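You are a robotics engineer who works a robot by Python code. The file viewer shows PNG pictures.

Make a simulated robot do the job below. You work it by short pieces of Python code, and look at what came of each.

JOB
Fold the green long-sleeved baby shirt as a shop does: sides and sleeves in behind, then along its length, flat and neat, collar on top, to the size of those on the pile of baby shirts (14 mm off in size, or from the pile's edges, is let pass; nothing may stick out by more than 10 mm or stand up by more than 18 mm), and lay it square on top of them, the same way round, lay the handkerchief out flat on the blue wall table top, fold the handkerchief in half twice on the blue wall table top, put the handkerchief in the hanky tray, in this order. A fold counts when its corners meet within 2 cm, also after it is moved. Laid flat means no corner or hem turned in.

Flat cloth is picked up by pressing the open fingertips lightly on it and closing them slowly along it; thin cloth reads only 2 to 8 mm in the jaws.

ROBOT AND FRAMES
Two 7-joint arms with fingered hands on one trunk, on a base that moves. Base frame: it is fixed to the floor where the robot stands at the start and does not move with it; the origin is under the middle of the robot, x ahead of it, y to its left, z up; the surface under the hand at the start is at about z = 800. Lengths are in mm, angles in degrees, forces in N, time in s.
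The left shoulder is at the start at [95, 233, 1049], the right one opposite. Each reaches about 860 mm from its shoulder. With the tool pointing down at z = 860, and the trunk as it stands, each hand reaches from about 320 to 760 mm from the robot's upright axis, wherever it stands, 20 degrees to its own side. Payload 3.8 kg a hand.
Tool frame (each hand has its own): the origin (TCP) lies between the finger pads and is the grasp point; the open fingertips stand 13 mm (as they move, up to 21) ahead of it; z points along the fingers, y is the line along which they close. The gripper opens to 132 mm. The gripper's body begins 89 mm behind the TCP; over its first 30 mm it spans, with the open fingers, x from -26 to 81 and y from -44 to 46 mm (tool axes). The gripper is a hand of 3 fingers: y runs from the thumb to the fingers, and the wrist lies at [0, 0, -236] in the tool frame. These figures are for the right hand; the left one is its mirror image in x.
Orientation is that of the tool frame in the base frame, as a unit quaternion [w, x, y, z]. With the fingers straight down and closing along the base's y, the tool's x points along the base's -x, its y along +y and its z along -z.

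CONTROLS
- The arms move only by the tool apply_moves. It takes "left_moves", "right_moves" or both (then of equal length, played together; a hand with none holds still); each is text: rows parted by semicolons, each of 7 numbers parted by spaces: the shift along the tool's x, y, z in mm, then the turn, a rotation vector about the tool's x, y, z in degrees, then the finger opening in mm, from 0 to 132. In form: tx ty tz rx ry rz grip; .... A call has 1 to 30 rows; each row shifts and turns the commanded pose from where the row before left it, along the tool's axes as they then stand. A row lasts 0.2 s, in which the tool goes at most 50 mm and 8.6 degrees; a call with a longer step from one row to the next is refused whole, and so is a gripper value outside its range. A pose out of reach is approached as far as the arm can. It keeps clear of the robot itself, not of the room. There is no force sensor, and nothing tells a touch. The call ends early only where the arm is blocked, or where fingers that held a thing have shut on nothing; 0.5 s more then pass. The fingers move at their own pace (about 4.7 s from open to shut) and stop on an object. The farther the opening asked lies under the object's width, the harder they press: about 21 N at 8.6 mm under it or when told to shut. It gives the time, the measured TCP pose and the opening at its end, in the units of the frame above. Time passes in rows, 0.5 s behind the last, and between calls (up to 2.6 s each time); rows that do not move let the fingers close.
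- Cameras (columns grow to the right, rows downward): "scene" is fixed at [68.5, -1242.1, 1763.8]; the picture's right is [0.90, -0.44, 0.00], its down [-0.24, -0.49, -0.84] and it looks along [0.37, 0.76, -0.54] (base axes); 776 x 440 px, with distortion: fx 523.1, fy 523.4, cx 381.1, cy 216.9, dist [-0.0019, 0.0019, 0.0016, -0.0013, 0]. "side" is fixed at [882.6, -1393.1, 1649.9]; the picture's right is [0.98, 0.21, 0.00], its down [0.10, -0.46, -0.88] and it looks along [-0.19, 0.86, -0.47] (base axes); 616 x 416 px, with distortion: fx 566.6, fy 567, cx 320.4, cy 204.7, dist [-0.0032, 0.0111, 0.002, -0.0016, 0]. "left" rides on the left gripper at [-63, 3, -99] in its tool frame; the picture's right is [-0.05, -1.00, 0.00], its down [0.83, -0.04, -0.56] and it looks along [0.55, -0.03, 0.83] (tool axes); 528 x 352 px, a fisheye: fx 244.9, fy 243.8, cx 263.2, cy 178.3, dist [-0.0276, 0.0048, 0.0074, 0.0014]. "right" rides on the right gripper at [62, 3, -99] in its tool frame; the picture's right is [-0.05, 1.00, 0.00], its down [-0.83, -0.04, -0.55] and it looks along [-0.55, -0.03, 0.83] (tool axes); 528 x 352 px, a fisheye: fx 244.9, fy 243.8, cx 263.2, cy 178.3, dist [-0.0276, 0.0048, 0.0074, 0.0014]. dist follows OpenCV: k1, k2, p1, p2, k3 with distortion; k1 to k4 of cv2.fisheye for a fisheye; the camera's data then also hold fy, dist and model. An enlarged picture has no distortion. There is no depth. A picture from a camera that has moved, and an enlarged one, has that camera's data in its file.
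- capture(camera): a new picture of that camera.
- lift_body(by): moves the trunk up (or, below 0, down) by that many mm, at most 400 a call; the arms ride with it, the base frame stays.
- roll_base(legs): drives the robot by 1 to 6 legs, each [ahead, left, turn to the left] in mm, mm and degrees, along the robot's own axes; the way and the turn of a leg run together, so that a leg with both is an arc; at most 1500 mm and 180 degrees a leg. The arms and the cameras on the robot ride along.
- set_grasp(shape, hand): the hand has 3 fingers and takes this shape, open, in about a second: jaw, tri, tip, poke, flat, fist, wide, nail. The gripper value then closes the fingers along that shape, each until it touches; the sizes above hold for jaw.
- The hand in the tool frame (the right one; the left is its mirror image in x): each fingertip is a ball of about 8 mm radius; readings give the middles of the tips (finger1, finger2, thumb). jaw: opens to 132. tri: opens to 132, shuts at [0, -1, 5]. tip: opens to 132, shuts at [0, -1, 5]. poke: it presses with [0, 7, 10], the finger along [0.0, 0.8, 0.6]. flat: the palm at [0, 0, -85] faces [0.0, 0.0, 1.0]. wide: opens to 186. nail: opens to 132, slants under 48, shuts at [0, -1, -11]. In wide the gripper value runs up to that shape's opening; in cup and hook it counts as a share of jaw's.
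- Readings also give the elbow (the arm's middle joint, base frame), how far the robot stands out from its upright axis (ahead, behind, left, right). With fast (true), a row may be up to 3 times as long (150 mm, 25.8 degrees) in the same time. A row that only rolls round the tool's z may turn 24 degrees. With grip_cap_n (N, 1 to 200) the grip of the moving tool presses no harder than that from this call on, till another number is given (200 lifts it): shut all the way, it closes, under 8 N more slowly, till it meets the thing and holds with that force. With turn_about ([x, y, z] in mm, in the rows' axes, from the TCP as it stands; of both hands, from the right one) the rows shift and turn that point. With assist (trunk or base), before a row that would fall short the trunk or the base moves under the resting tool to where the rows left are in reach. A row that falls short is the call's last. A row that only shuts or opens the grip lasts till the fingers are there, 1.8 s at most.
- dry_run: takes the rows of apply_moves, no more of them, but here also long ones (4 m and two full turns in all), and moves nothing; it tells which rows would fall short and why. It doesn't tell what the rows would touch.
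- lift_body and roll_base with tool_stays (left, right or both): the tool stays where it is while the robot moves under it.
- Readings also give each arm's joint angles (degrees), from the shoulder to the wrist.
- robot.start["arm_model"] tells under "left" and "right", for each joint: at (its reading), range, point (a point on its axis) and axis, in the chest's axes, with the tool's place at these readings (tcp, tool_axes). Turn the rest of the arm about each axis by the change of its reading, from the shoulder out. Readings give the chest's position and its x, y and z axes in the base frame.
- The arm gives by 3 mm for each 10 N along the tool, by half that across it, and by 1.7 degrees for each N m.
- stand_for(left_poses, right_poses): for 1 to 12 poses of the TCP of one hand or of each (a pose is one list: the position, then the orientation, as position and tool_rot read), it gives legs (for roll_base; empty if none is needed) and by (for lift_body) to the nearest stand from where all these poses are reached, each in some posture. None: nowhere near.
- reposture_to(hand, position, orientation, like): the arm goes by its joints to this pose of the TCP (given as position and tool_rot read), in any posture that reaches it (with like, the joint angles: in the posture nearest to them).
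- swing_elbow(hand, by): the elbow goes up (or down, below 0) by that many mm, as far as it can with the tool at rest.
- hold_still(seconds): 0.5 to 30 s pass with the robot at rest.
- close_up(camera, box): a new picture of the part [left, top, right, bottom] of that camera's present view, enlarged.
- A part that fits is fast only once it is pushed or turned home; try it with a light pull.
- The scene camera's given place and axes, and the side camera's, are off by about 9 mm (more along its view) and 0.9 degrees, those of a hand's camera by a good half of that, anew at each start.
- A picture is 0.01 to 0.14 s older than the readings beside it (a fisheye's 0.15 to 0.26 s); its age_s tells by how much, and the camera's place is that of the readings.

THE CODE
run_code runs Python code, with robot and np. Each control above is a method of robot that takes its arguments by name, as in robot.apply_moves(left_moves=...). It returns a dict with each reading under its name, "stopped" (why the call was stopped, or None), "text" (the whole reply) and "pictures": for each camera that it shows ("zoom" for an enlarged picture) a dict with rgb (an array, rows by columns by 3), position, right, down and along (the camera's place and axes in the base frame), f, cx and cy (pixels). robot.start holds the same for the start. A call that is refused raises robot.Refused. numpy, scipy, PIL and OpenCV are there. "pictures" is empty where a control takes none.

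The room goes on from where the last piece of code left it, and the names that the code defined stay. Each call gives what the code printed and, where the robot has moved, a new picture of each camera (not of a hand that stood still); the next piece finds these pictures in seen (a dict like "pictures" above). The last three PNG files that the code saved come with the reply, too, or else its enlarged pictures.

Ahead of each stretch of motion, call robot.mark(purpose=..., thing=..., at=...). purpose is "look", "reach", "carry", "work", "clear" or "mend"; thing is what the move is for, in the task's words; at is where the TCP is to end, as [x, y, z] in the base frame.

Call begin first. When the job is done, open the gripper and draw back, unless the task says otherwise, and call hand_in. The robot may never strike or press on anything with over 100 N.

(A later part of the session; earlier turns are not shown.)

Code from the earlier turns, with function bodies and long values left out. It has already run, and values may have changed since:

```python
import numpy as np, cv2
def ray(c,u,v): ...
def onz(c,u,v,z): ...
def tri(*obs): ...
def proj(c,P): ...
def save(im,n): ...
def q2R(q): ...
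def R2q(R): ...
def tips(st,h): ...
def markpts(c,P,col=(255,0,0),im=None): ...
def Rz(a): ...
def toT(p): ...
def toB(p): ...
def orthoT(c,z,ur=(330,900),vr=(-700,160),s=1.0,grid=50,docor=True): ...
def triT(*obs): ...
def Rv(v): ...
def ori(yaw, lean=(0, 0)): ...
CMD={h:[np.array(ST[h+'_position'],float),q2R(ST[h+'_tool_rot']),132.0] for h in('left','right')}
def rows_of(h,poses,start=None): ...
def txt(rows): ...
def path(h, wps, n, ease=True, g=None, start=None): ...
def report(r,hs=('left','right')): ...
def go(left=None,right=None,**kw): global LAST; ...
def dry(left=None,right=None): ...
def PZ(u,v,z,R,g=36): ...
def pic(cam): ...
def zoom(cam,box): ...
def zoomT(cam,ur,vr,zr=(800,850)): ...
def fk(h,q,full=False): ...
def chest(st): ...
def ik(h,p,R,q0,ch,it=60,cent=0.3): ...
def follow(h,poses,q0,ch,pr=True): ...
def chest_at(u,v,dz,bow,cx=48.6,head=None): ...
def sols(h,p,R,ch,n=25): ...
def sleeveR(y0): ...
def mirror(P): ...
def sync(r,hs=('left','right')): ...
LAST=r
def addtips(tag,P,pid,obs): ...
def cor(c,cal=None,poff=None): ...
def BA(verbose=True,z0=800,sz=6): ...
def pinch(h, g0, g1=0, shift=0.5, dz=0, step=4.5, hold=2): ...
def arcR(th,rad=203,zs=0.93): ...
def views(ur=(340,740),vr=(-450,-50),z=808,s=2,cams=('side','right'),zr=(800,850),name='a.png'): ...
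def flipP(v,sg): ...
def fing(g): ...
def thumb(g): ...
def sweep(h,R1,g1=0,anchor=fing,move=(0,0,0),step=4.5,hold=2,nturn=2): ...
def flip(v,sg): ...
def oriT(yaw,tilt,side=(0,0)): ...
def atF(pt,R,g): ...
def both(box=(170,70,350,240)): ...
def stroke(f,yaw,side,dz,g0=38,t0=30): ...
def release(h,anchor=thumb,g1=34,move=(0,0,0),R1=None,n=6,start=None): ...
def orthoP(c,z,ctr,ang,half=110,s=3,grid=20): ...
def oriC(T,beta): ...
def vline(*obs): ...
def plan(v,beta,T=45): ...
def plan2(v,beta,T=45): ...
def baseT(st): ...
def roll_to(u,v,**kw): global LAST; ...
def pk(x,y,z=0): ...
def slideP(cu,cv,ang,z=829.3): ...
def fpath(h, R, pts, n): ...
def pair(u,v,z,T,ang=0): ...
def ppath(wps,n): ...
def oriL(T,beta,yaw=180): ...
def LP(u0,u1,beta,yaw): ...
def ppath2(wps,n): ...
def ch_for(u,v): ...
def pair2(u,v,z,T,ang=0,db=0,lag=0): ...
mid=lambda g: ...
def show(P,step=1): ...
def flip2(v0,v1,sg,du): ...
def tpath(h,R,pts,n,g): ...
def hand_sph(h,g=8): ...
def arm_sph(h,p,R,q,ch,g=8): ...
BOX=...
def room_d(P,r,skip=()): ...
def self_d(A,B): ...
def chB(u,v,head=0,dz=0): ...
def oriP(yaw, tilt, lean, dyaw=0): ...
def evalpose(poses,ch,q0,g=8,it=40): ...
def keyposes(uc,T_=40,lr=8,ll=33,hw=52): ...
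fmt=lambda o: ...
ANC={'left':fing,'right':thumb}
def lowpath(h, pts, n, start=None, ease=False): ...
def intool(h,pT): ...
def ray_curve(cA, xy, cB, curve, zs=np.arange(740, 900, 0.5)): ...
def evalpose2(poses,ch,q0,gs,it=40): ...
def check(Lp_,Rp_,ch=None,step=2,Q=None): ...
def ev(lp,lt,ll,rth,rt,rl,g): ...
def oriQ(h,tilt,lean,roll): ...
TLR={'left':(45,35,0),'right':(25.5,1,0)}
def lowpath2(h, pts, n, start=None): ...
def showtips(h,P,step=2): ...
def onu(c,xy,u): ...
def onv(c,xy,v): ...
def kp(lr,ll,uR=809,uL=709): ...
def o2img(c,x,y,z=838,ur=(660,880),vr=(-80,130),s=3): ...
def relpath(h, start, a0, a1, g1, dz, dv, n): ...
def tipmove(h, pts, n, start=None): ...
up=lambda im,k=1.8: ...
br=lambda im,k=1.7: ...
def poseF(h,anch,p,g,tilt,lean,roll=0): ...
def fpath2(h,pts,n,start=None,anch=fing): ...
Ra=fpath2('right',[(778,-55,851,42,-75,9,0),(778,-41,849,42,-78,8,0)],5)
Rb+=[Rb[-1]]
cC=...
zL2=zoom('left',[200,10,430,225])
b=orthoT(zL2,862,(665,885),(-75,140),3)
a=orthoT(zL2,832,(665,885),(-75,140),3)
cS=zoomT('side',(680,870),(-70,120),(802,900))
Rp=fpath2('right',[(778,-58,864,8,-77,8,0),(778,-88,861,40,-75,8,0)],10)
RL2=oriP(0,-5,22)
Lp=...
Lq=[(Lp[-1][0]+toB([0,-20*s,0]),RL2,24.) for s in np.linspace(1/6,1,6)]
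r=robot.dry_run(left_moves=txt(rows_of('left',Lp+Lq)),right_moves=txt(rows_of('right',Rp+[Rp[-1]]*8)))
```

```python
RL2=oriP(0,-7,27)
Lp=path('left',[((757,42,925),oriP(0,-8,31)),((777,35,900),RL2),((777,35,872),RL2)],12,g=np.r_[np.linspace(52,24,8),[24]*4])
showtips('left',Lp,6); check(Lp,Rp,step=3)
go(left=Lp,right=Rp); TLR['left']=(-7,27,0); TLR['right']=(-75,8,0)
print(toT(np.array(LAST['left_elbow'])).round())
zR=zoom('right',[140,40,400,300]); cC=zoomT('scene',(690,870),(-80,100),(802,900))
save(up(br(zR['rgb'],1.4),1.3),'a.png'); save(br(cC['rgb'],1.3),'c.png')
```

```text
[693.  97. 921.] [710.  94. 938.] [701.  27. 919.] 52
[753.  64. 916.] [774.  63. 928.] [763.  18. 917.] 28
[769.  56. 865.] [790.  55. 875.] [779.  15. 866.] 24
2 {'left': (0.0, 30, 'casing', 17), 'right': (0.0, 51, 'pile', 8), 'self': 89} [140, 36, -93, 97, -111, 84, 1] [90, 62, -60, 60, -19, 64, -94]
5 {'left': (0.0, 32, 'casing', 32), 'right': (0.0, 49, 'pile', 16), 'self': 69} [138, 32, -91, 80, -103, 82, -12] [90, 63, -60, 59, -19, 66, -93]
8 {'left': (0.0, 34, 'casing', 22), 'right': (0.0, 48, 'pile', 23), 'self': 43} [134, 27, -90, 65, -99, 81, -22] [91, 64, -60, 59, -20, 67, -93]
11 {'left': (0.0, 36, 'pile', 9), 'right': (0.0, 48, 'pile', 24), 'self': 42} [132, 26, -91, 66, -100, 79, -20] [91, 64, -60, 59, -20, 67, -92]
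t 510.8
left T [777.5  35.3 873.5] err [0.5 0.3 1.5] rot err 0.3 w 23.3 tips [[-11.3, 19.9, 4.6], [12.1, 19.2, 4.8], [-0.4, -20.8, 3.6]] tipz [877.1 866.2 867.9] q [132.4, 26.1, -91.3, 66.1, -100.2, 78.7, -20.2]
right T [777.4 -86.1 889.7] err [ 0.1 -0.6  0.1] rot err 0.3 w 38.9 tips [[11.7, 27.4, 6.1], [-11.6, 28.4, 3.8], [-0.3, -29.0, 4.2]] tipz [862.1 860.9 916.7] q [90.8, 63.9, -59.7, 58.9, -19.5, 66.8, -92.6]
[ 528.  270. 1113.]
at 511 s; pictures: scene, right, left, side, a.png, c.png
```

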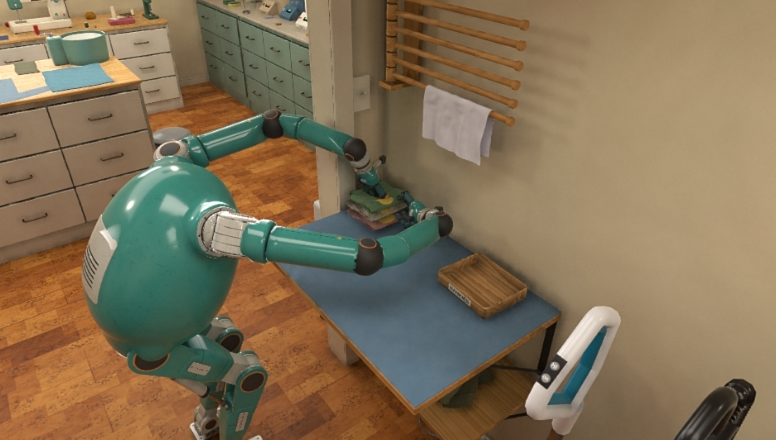

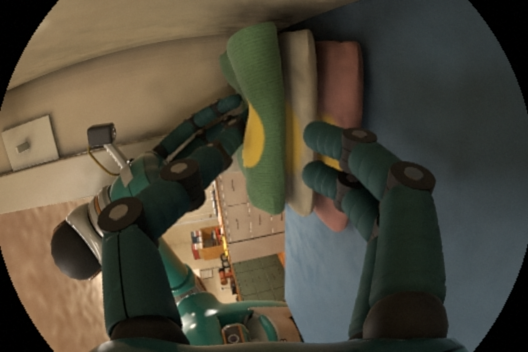

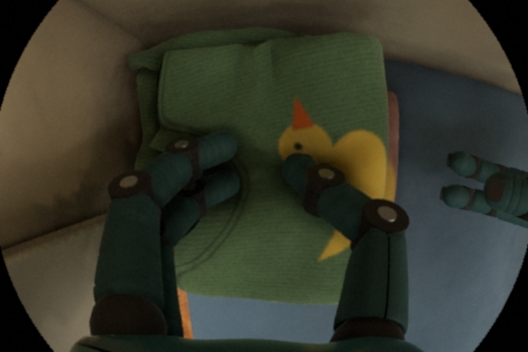

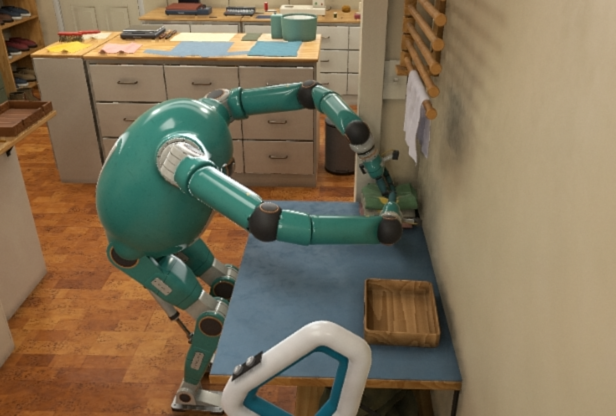

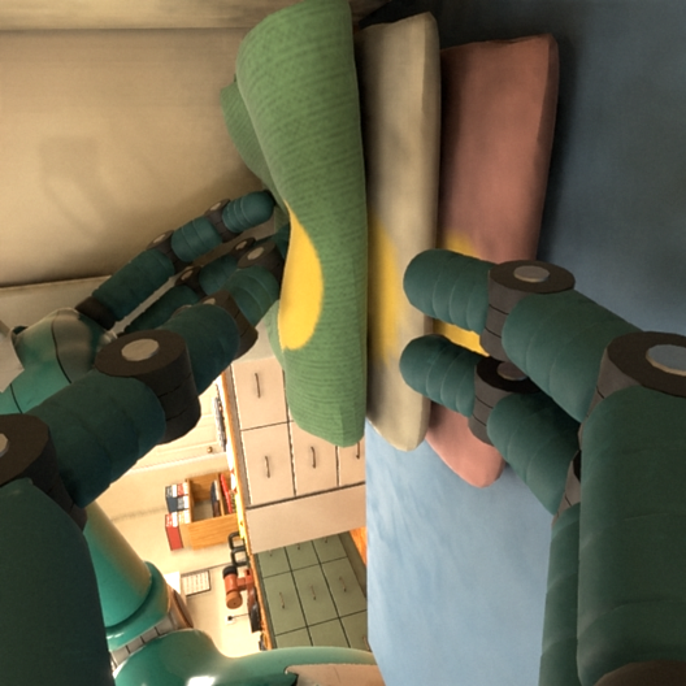

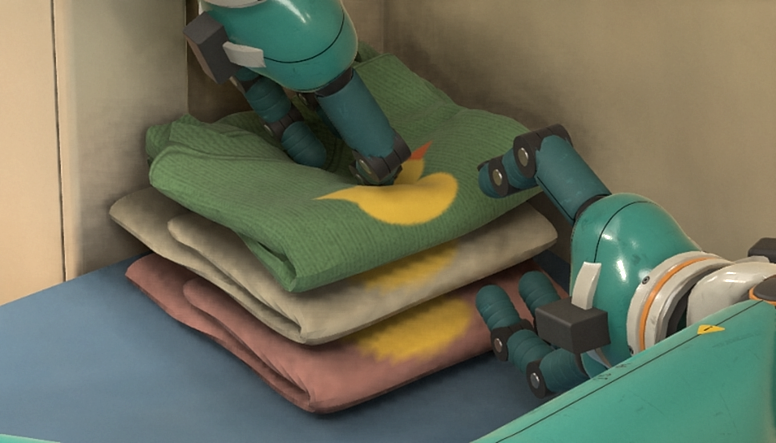

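```python
L0=tuple(CMD['left']); t=np.cumsum([.5,1,1,1,1,.5]); t/=t[-1]
Lq=[(L0[0]+toB([-2*s,-21*s,0]),L0[1],24.) for s in t]
go(left=Lq)
cC=zoomT('scene',(690,870),(-80,100),(802,900)); zL=zoom('left',[100,10,440,330]); zR=zoom('right',[140,10,400,270])
save(up(br(zL['rgb'],1.6),1.5),'a.png'); save(br(cC['rgb'],1.3),'b.png'); save(up(br(zR['rgb'],1.4),1.3),'c.png')
```

```text
t 513.7
left T [775.2  14.1 873.2] err [0.2 0.1 1.2] rot err 0.3 w 23.8 tips [[-11.3, 19.9, 4.6], [12.0, 20.8, 5.2], [-0.4, -20.8, 3.6]] tipz [876.8 865.8 867.6] q [132.7, 22.2, -91.0, 61.7, -99.8, 79.2, -20.7]
at 514 s; pictures: scene, left, side, a.png, b.png, c.png
```

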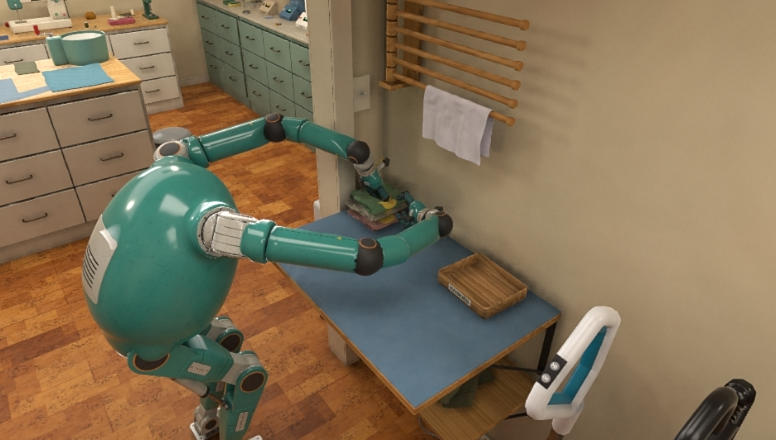

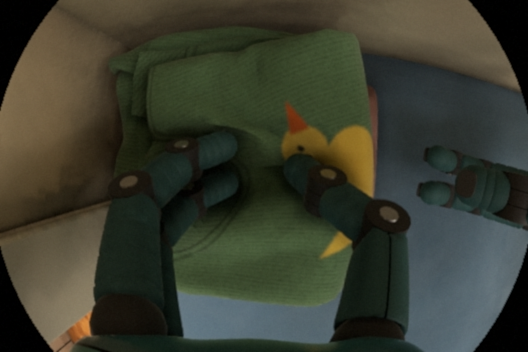

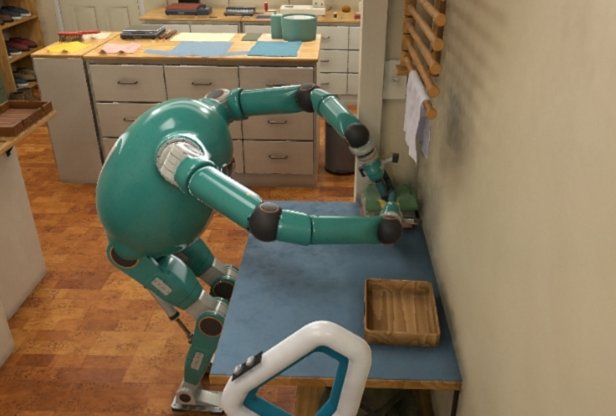

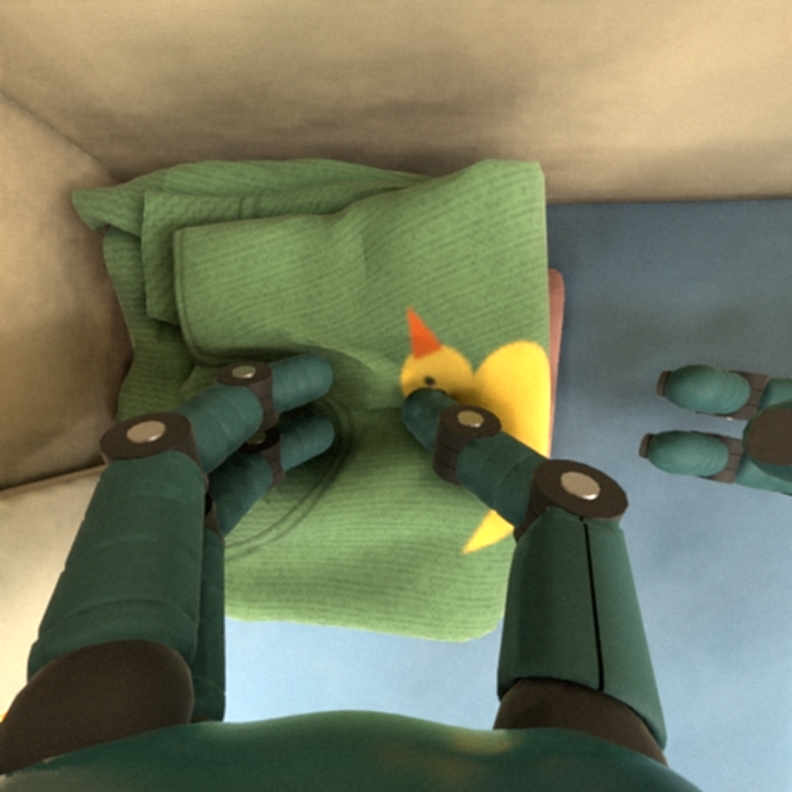

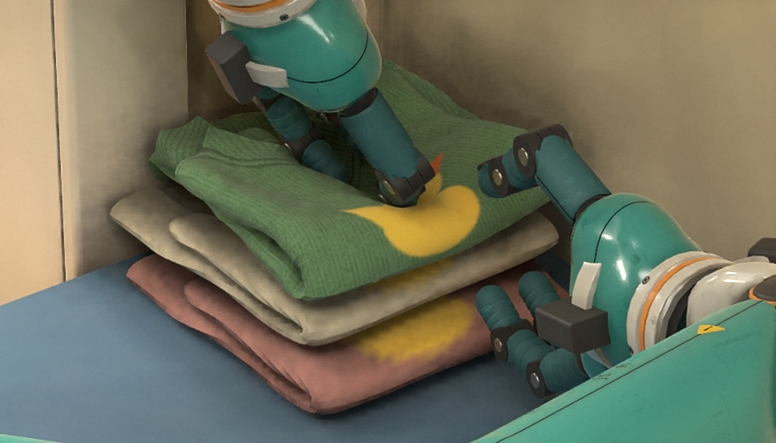

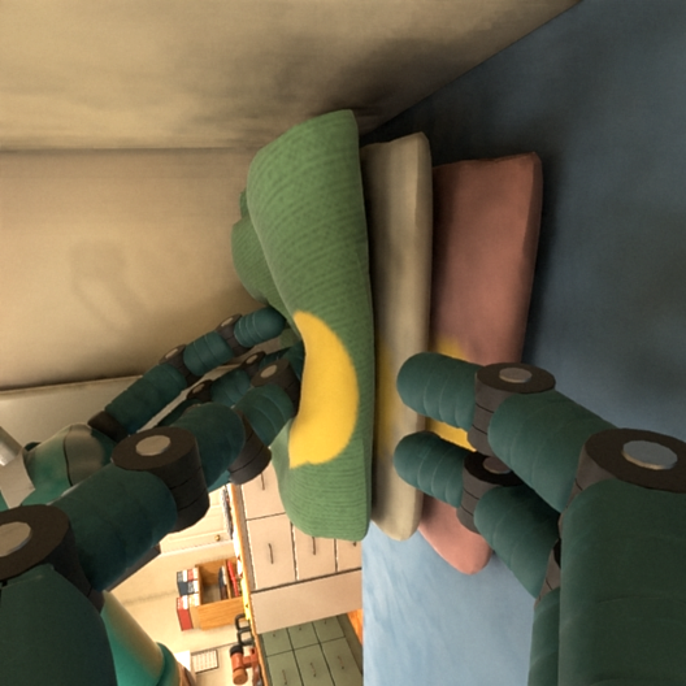

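```python
robot.mark(purpose='mend',thing='green baby shirt',at=[float(x) for x in toB([775,48,908])])
Lp=path('left',[((775,16,900),RL2),((775,48,910),RL2)],6,g=24)
go(left=Lp)
cC=zoomT('scene',(690,870),(-80,100),(802,900)); zL=zoom('left',[130,10,450,330]); zR=zoom('right',[170,30,370,230])
save(up(br(zL['rgb'],1.6),1.5),'a.png'); save(br(cC['rgb'],1.3),'b.png'); save(up(br(zR['rgb'],1.4),1.5),'c.png')
```

```text
t 515.3
left T [775.1  47.9 910.4] err [ 0.1 -0.1  0.4] rot err 0.2 w 23.3 tips [[-11.3, 19.9, 4.6], [12.0, 20.8, 5.2], [-0.4, -20.8, 3.6]] tipz [913.9 902.9 904.8] q [135.8, 29.4, -91.1, 68.3, -97.2, 80.6, -21.6]
at 515 s; pictures: scene, left, side, a.png, b.png, c.png
```

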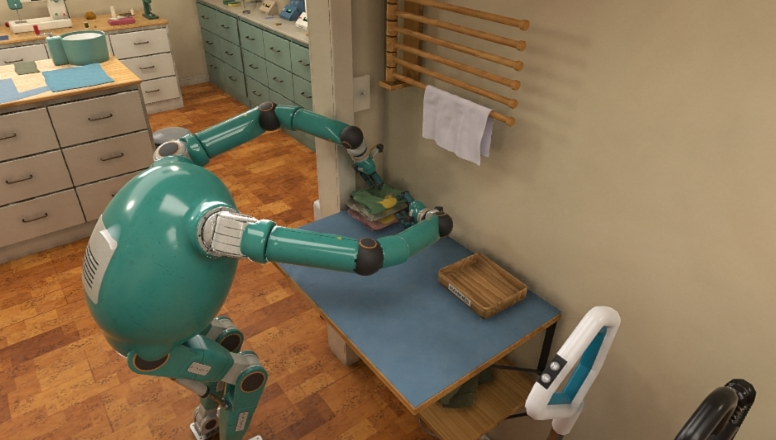

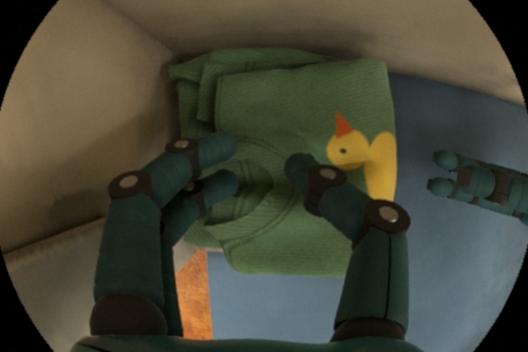

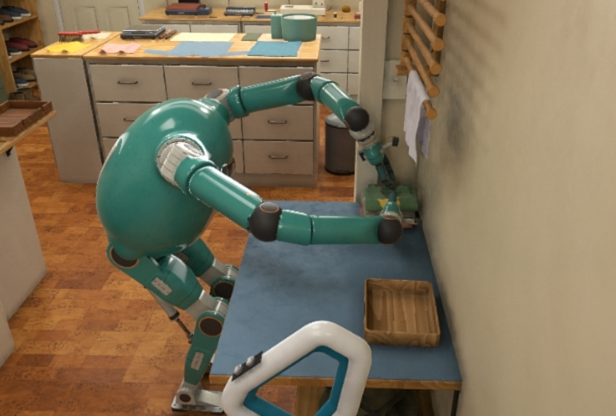

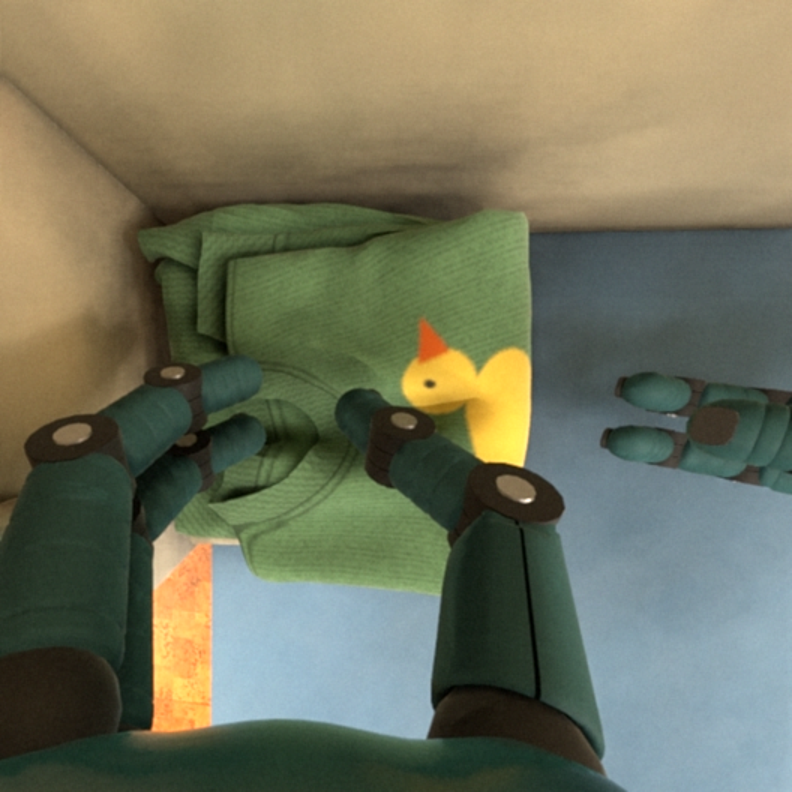

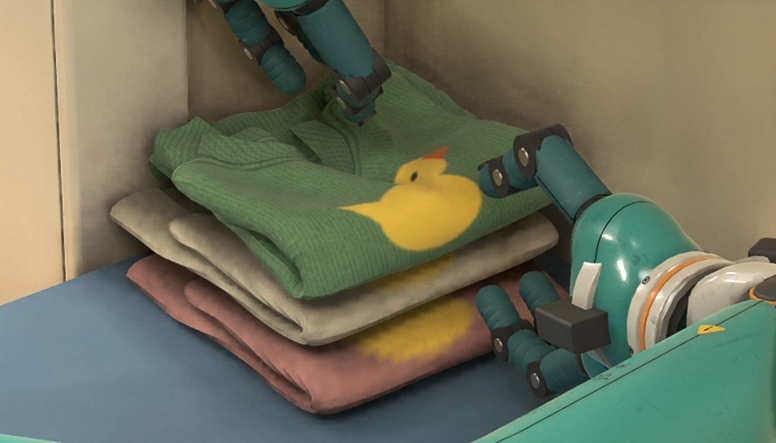

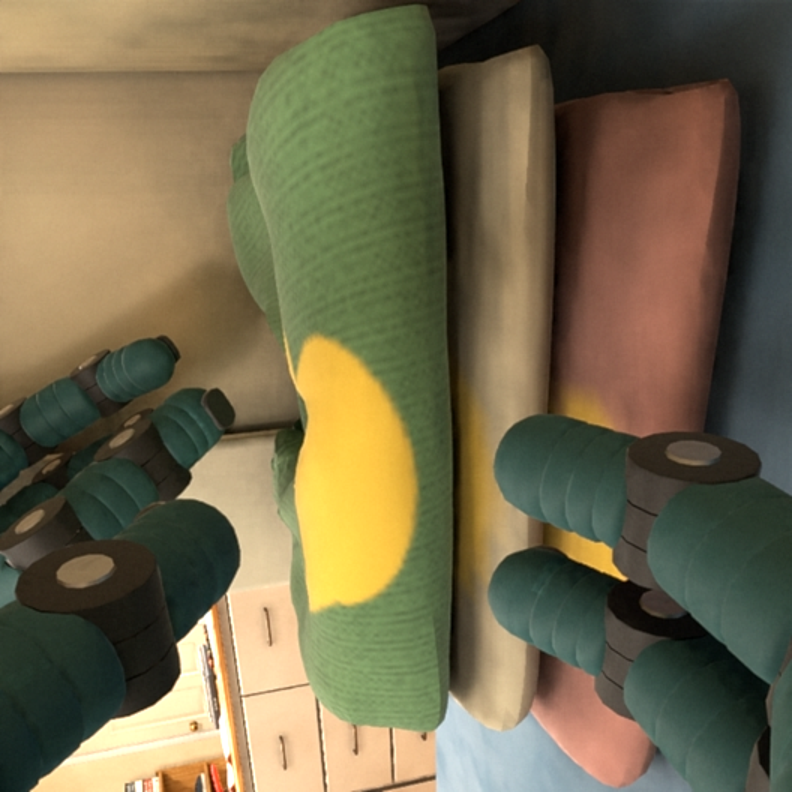

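```python
print(toT(zR['position']),toT(zL['position']))
for nm,xy in [('green bottom',(451,470)),('green top',(298,470)),('beige bottom',(547,400)),('beige edge',(520,400))]:
    print(nm,[onv(zR,(xy[0]/1.5,xy[1]/1.5),v).round().tolist() for v in (-50,-40,-30,-15)])
print('outermost',[toT(onz(cor(zL),531/1.5,400/1.5,z)).round().tolist() for z in (865,875,885)])
print('duck bottom',triT((zR,416/1.5,490/1.5),(cC,440,247)))
print('beige near',triT((zR,500/1.5,727/1.5),(cC,306,342)),'far',triT((zR,540/1.5,47/1.5),(cC,556,235)))
print('green near',triT((zR,432/1.5,728/1.5),(cC,303,297)))
print('pink near',triT((zR,618/1.5,785/1.5),(cC,316,412)))
```

```text
[ 825.6 -190.   913.2] [ 785.8   36.6 1026.6]
green bottom [[779.0, -50.0, 862.0], [776.0, -40.0, 859.0], [772.0, -30.0, 855.0], [768.0, -15.0, 849.0]]
green top [[783.0, -50.0, 893.0], [780.0, -40.0, 892.0], [777.0, -30.0, 890.0], [772.0, -15.0, 888.0]]
beige bottom [[791.0, -50.0, 842.0], [788.0, -40.0, 837.0], [786.0, -30.0, 832.0], [782.0, -15.0, 824.0]]
beige edge [[791.0, -50.0, 848.0], [789.0, -40.0, 843.0], [787.0, -30.0, 838.0], [783.0, -15.0, 831.0]]
outermost [[784.0, -45.0, 865.0], [784.0, -40.0, 875.0], [784.0, -35.0, 885.0]]
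duck bottom (array([771.3, -41.3, 864.3]), [2.7, 2.7])
beige near (array([698.1, -34. , 837.8]), [4.6, 4.6]) far (array([851.9, -29.7, 835.1]), [1.5, 1.5])
green near (array([700. , -30. , 857.6]), [2.9, 2.9])
pink near (array([688.1, -54.5, 813.3]), [4.3, 4.3])
at 515 s; pictures: none, as the robot has not moved
```

```python
robot.mark(purpose='mend',thing='green baby shirt',at=[float(x) for x in toB([777,-41,873])])
Ra=fpath2('right',[(777,-60,855,40,-70,6,0),(777,-45,854,40,-68,5,0)],7)
Rb=fpath2('right',[(777,-42,858,26,-68,5,0),(777,-41,862,0,-68,5,0)],9,start=(Ra[-1],(-68,5,0)))
Rb+=[Rb[-1]]*2
showtips('right',Ra+Rb,3); check([tuple(CMD['left'])],Ra+Rb,step=6)
go(right=Ra+Rb,grip_cap_n=12); TLR['right']=(-68,5,0)
cC=zoomT('scene',(690,870),(-80,100),(802,900)); zL=zoom('left',[130,10,450,330]); zR=zoom('right',[160,40,380,260])
save(up(br(zL['rgb'],1.6),1.5),'a.png'); save(br(cC['rgb'],1.3),'b.png'); save(up(br(zR['rgb'],1.4),1.5),'c.png')
```

```text
[790. -83. 860.] [766. -80. 859.] [778. -67. 914.] 40
[789. -65. 856.] [765. -62. 855.] [777. -45. 910.] 40
[789. -46. 854.] [765. -44. 854.] [777. -24. 907.] 40
[789. -43. 858.] [765. -41. 857.] [777. -26. 899.] 27
[789. -42. 861.] [765. -40. 860.] [777. -31. 889.] 13
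[789. -42. 862.] [765. -40. 862.] [777. -32. 886.] 8
[789. -42. 862.] [765. -40. 862.] [777. -32. 886.] 8
5 {'left': (0.0, 34, 'casing', 20), 'right': (0.0, 51, 'pile', -2), 'self': 25} [135, 29, -91, 68, -98, 81, -22] [96, 62, -64, 61, -26, 64, -88]
11 {'left': (0.0, 34, 'casing', 20), 'right': (0.0, 51, 'pile', -4), 'self': 30} [135, 29, -90, 68, -98, 81, -22] [96, 61, -65, 61, -27, 64, -87]
17 {'left': (0.0, 34, 'casing', 20), 'right': (0.0, 51, 'pile', -3), 'self': 36} [135, 29, -90, 68, -98, 81, -22] [96, 61, -64, 61, -27, 64, -87]
t 519.8
right T [776.3 -41.5 875.4] err [-0.2 -0.5  0.1] rot err 0.3 w 7.9 tips [[11.9, 6.8, 3.2], [-12.0, 8.6, 2.9], [0.1, -7.0, 1.0]] tipz [868.3 865.9 881.5] q [95.8, 60.8, -64.0, 61.0, -26.9, 63.7, -87.4]
at 520 s; pictures: scene, right, side, a.png, b.png, c.png
```

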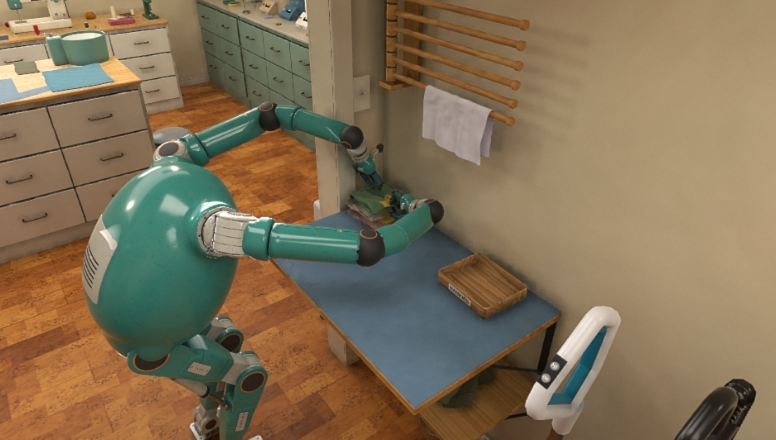

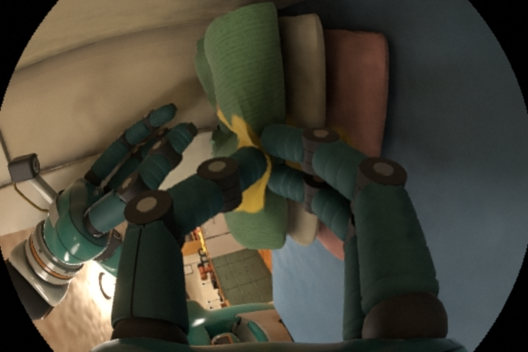

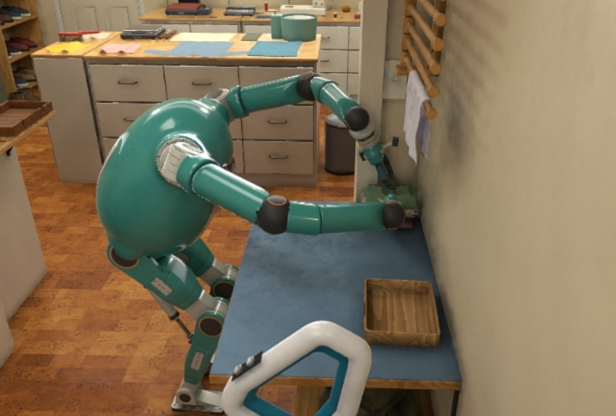

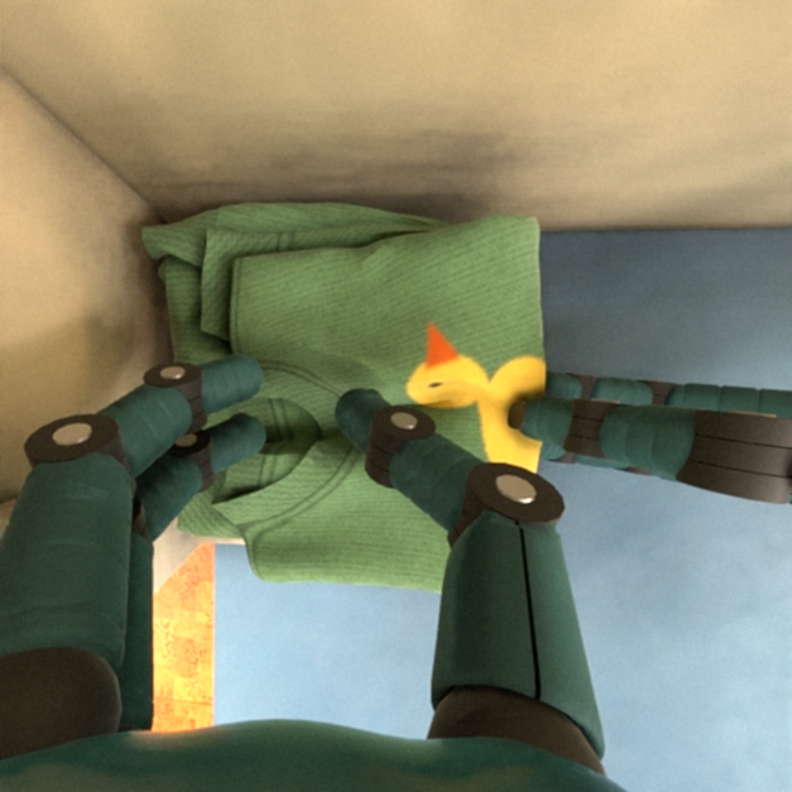

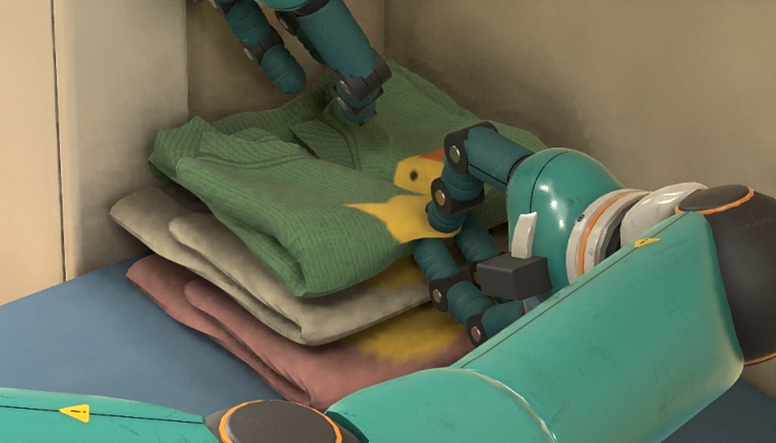

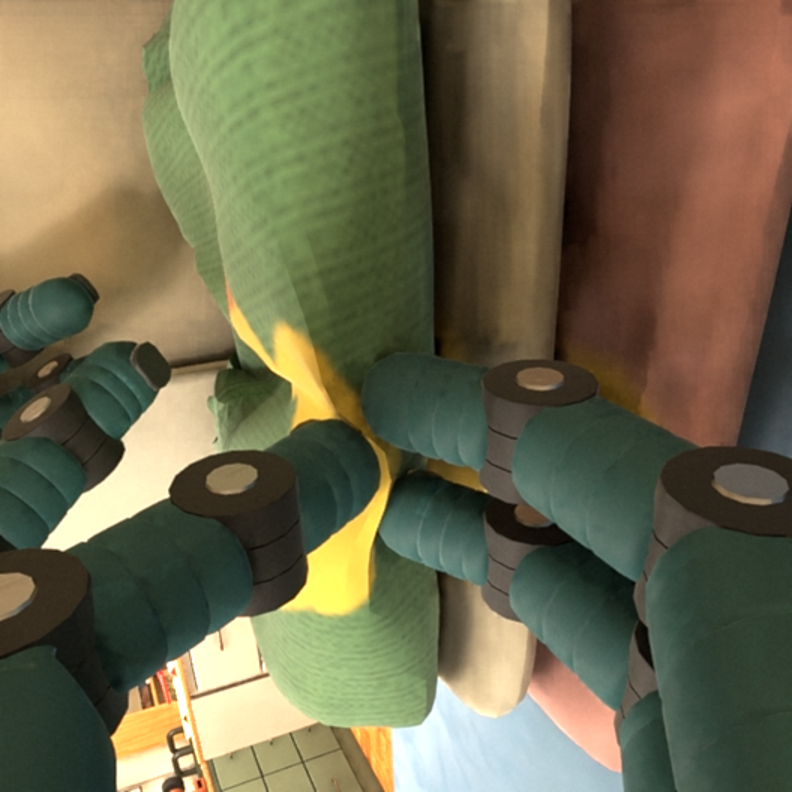

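```python
R0=tuple(CMD['right']); t=np.cumsum([.5,1,1,1,1,1,.5]); t/=t[-1]
Rp=[(R0[0]+toB([-1*s,-22*s,-3*s]),R0[1],0.) for s in t]
go(right=Rp)
cC=zoomT('scene',(690,870),(-80,100),(802,900)); zL=zoom('left',[130,10,450,330]); cS=zoomT('side',(680,870),(-70,120),(802,900))
save(up(br(zL['rgb'],1.6),1.5),'a.png'); save(br(cC['rgb'],1.3),'b.png'); save(br(cS['rgb'],1.3),'c.png')
```

```text
t 521.7
right T [775.5 -63.4 871.7] err [-0.1 -0.3 -0.6] rot err 0.3 w 7.4 tips [[11.9, 6.8, 3.2], [-12.0, 8.6, 2.9], [0.1, -7.0, 1.0]] tipz [864.6 862.2 877.8] q [95.6, 62.2, -65.3, 59.1, -24.6, 66.1, -90.0]
at 522 s; pictures: scene, right, side, a.png, b.png, c.png
```

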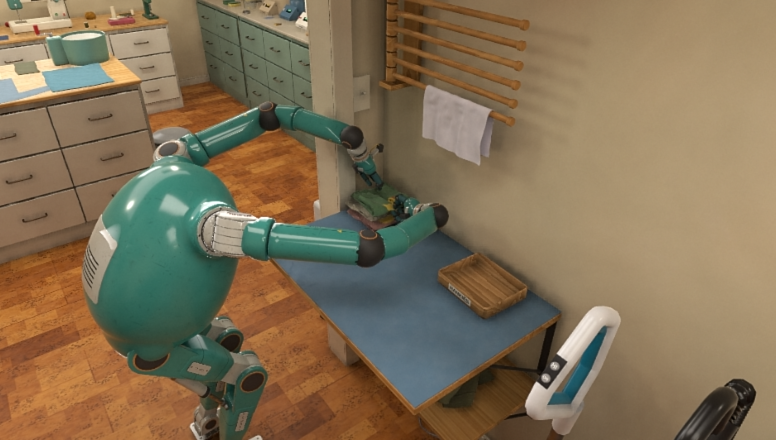

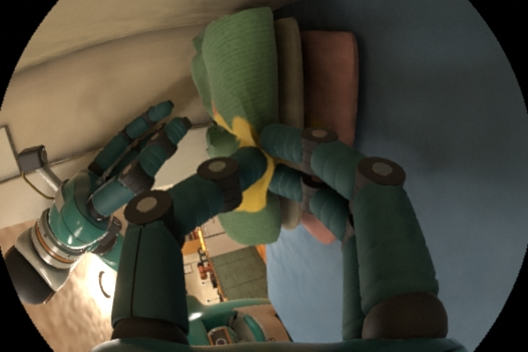

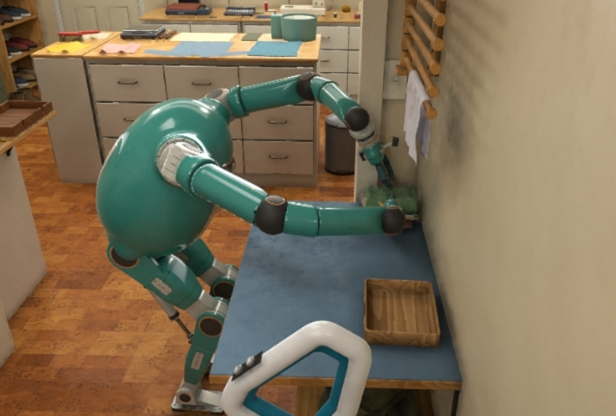

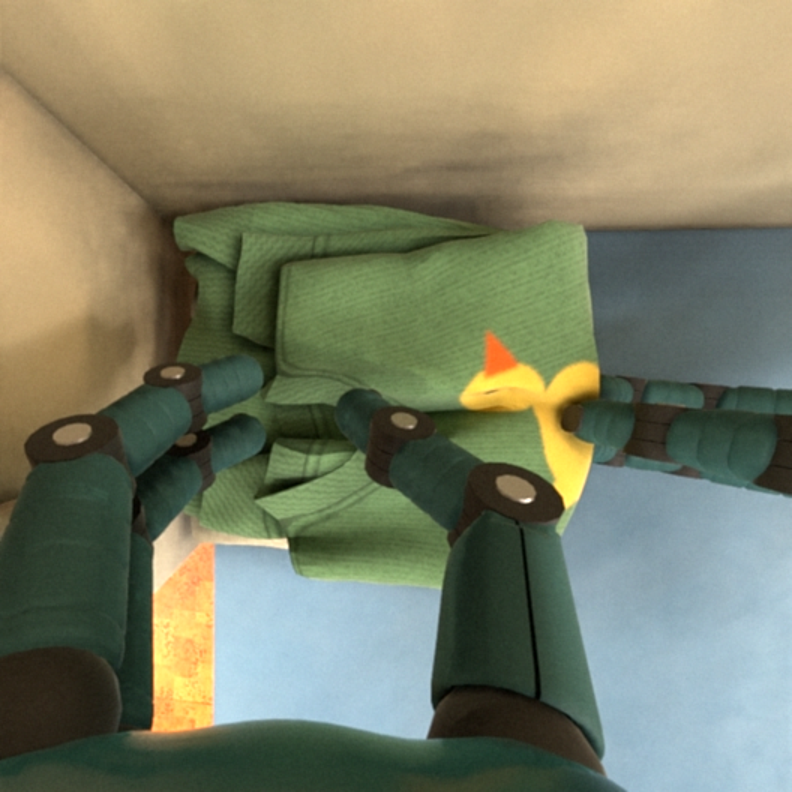

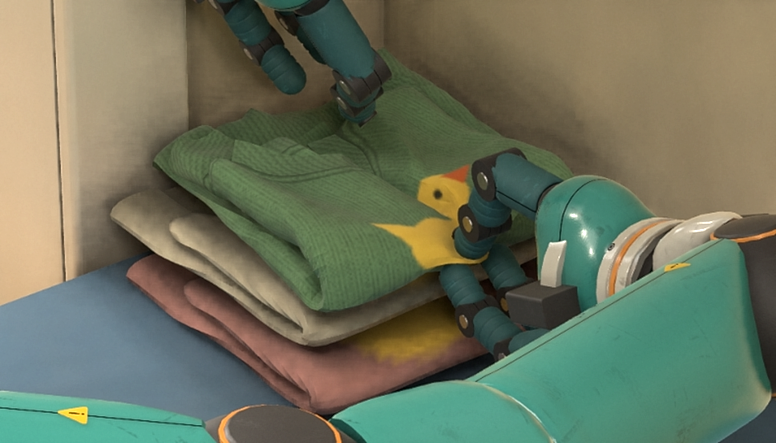

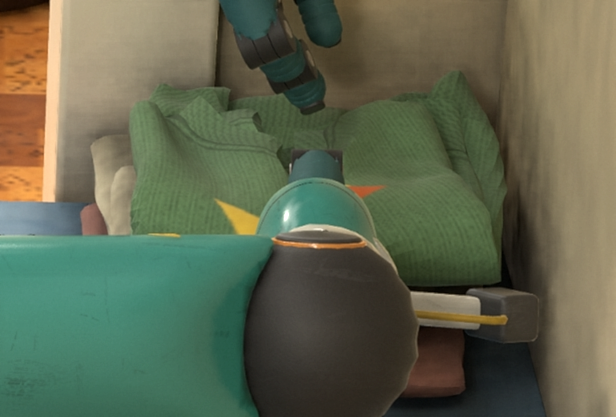

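```python
zL2=zoom('left',[150,30,300,280]); save(up(br(zL2['rgb'],1.8),1.6),'b.png')
save(br(orthoT(zL,858,(665,885),(-80,145),3.5),1.7),'a.png')
print('near hem',toT(onz(cor(cC),153,160,855)),'far corner',triT((cS,457,70),(zL,175/1.5,228/1.5)))
```

```text
near hem [714.2 114.9 855. ] far corner (array([850.1, 107.1, 877.1]), [1.5, 1.5])
at 522 s; pictures: b.png, a.png
```

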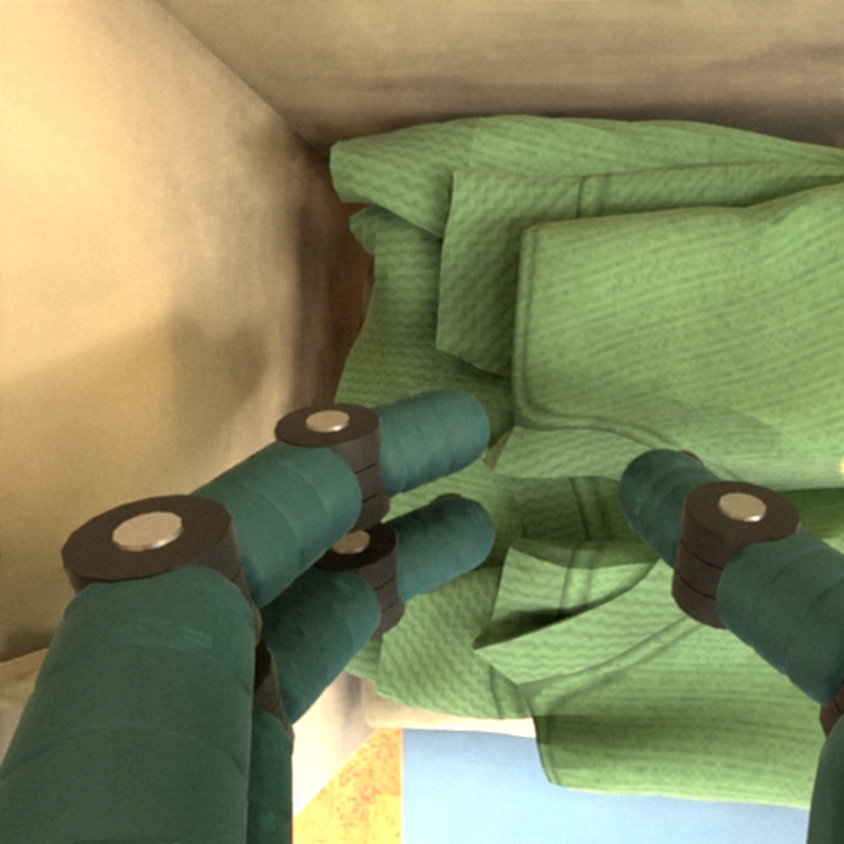

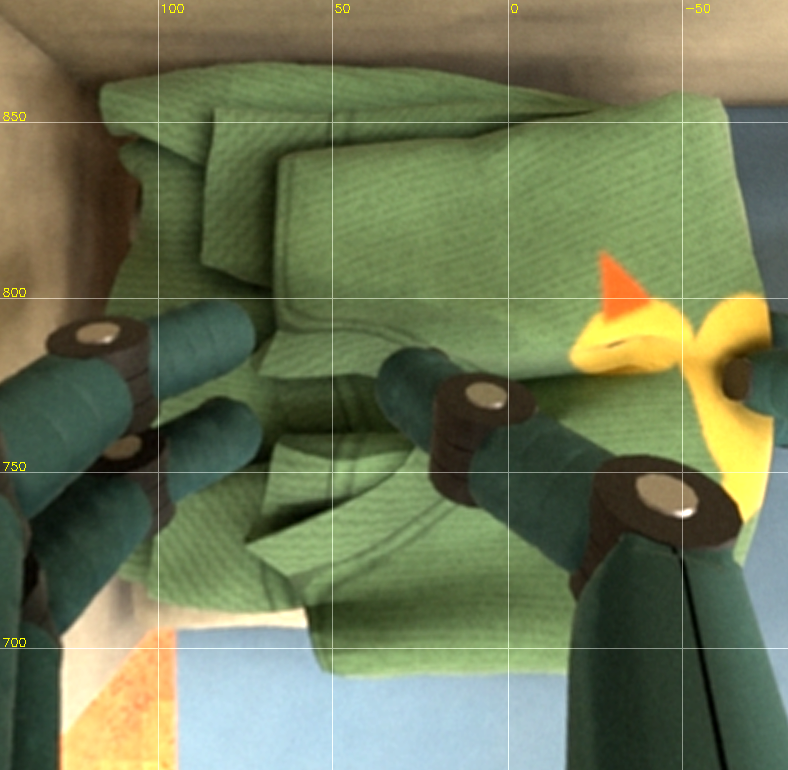

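```python
robot.mark(purpose='mend',thing='pile of baby shirts',at=[float(x) for x in toB([776,6,870])])
Lp=path('left',[((777,28,896),RL2),((777,26,870),RL2)],7,g=24)
check(Lp,[tuple(CMD['right'])],step=7)
go(left=Lp)
```

```text
6 {'left': (0.0, 37, 'pile', 7), 'right': (0.0, 49, 'pile', 4), 'self': 19} [133, 24, -92, 64, -99, 78, -20] [96, 62, -65, 59, -25, 66, -90]
t 523.4
left T [777.6  26.5 871.1] err [0.6 0.5 1.1] rot err 0.2 w 23.3 tips [[-11.3, 19.9, 4.6], [12.0, 20.8, 5.2], [-0.4, -20.8, 3.6]] tipz [874.6 863.7 865.5] q [132.8, 24.4, -92.4, 64.1, -99.3, 78.0, -20.3]
at 523 s; pictures: scene, left, side
```

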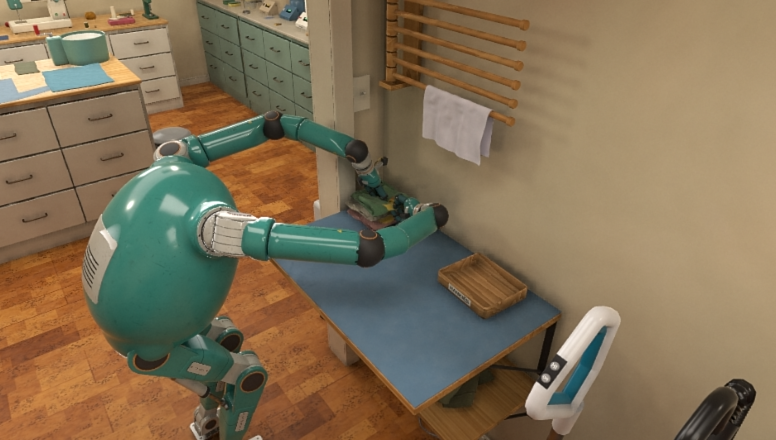

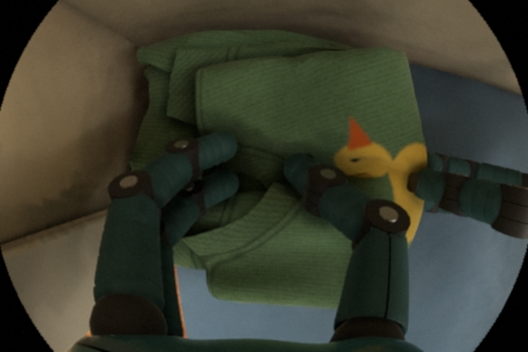

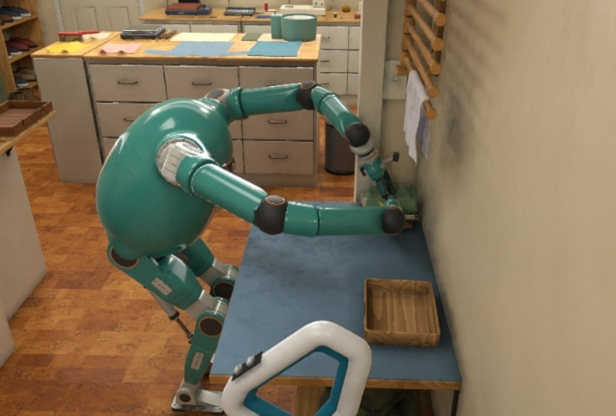

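```python
def both(dl,dr,n=4):
    L0=tuple(CMD['left']); R0=tuple(CMD['right']); t=np.cumsum([.5]+[1]*(n-2)+[.5]); t/=t[-1]
    return [(L0[0]+toB(np.array(dl)*s),L0[1],L0[2]) for s in t],[(R0[0]+toB(np.array(dr)*s),R0[1],R0[2]) for s in t]
Lp,Rp=both([0,-9,-1],[0,-9,0]); go(left=Lp,right=Rp)
cC=zoomT('scene',(690,870),(-80,100),(802,900)); save(br(cC['rgb'],1.3),'b.png')
```

```text
t 524.6
left T [777.3  17.2 869.9] err [0.3 0.2 0.9] rot err 0.1 w 24.0 tips [[-11.3, 19.9, 4.6], [12.0, 20.8, 5.2], [0.0, -19.8, 4.1]] tipz [873.4 862.4 863.8] q [132.8, 22.5, -92.2, 61.9, -99.2, 78.1, -20.7]
right T [775.5 -72.3 872.4] err [-0.  -0.3  0.1] rot err 0.3 w 7.4 tips [[11.9, 6.8, 3.2], [-11.5, 8.3, 3.9], [0.1, -7.0, 1.0]] tipz [865.3 862.8 878.5] q [95.4, 62.5, -65.0, 58.1, -24.5, 67.5, -90.5]
at 525 s; pictures: scene, right, left, side, b.png
```

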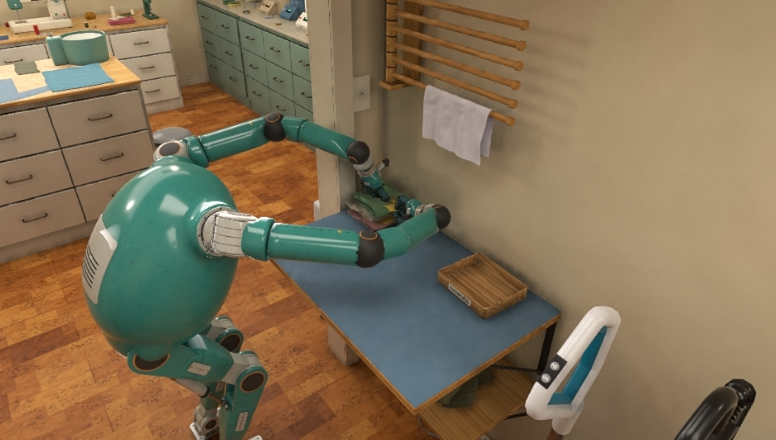

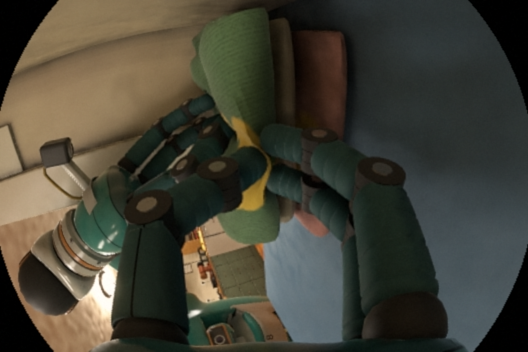

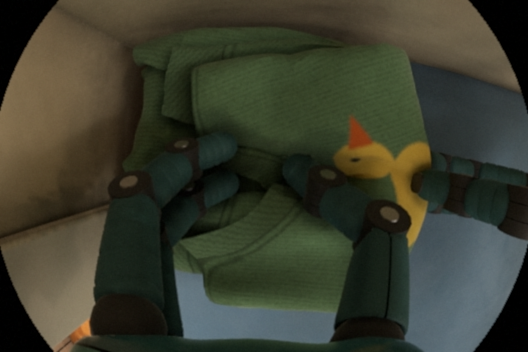

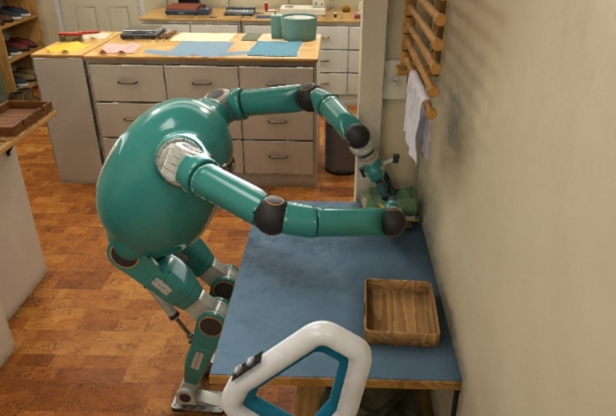

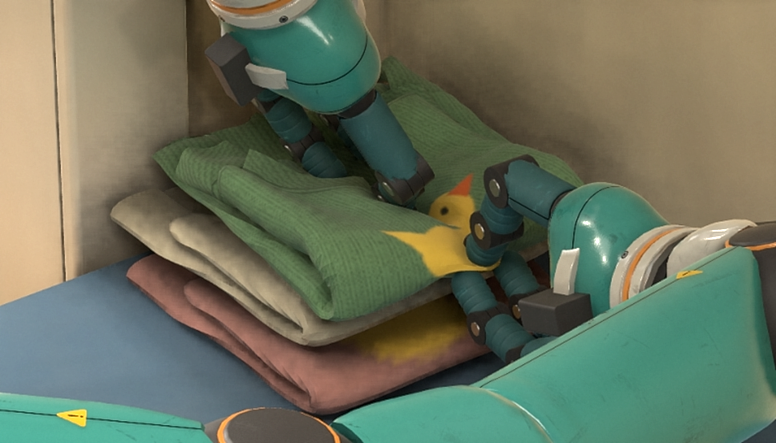

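```python
robot.mark(purpose='mend',thing='green baby shirt',at=[float(x) for x in toB([775,-90,890])])
Lp,Rp=both([0,10,0],[0,11,0],4)
f0=toT(Rp[-1][0]+Rp[-1][1]@fing(8))
Ro=fpath2('right',[(f0[0],f0[1]-1,f0[2]-4,30,-68,5,0),(f0[0],f0[1]-14,f0[2]-4,42,-68,5,0),(f0[0],f0[1]-40,f0[2]+4,44,-66,7,0)],12,start=(Rp[-1],(-68,5,0)))
showtips('right',Ro,3)
go(left=Lp,right=Rp+Ro); TLR['right']=(-66,7,0)
cC=zoomT('scene',(690,870),(-80,100),(802,900)); zL=zoom('left',[100,10,450,330]); zR=zoom('right',[170,30,370,230])
save(up(br(zL['rgb'],1.6),1.5),'a.png'); save(br(cC['rgb'],1.3),'b.png'); save(up(br(zR['rgb'],1.4),1.3),'c.png')
```

```text
[788. -62. 858.] [764. -60. 858.] [776. -52. 882.] 8
[788. -62. 856.] [764. -60. 855.] [776. -49. 889.] 19
[788. -64. 855.] [764. -62. 855.] [776. -45. 902.] 33
[788. -83. 856.] [764. -81. 856.] [776. -60. 912.] 43
[ 788. -102.  864.] [ 764. -100.  862.] [776. -77. 919.] 44
t 528.4
left T [777.2  27.3 870.2] err [0.2 0.3 1.2] rot err 0.2 w 23.5 tips [[-11.3, 19.9, 4.6], [12.0, 20.8, 5.2], [0.6, -21.1, 3.5]] tipz [873.7 862.8 864.2] q [132.7, 24.5, -92.4, 64.4, -99.4, 78.0, -20.2]
right T [775.2 -93.1 893.2] err [-0.2  0.1  0.5] rot err 0.2 w 43.2 tips [[12.1, 30.3, 5.0], [-11.6, 30.2, 5.2], [0.8, -31.0, 3.5]] tipz [864.1 862.9 920.2] q [96.6, 66.2, -64.5, 60.5, -26.1, 67.4, -87.8]
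at 528 s; pictures: scene, right, left, side, a.png, b.png, c.png
```

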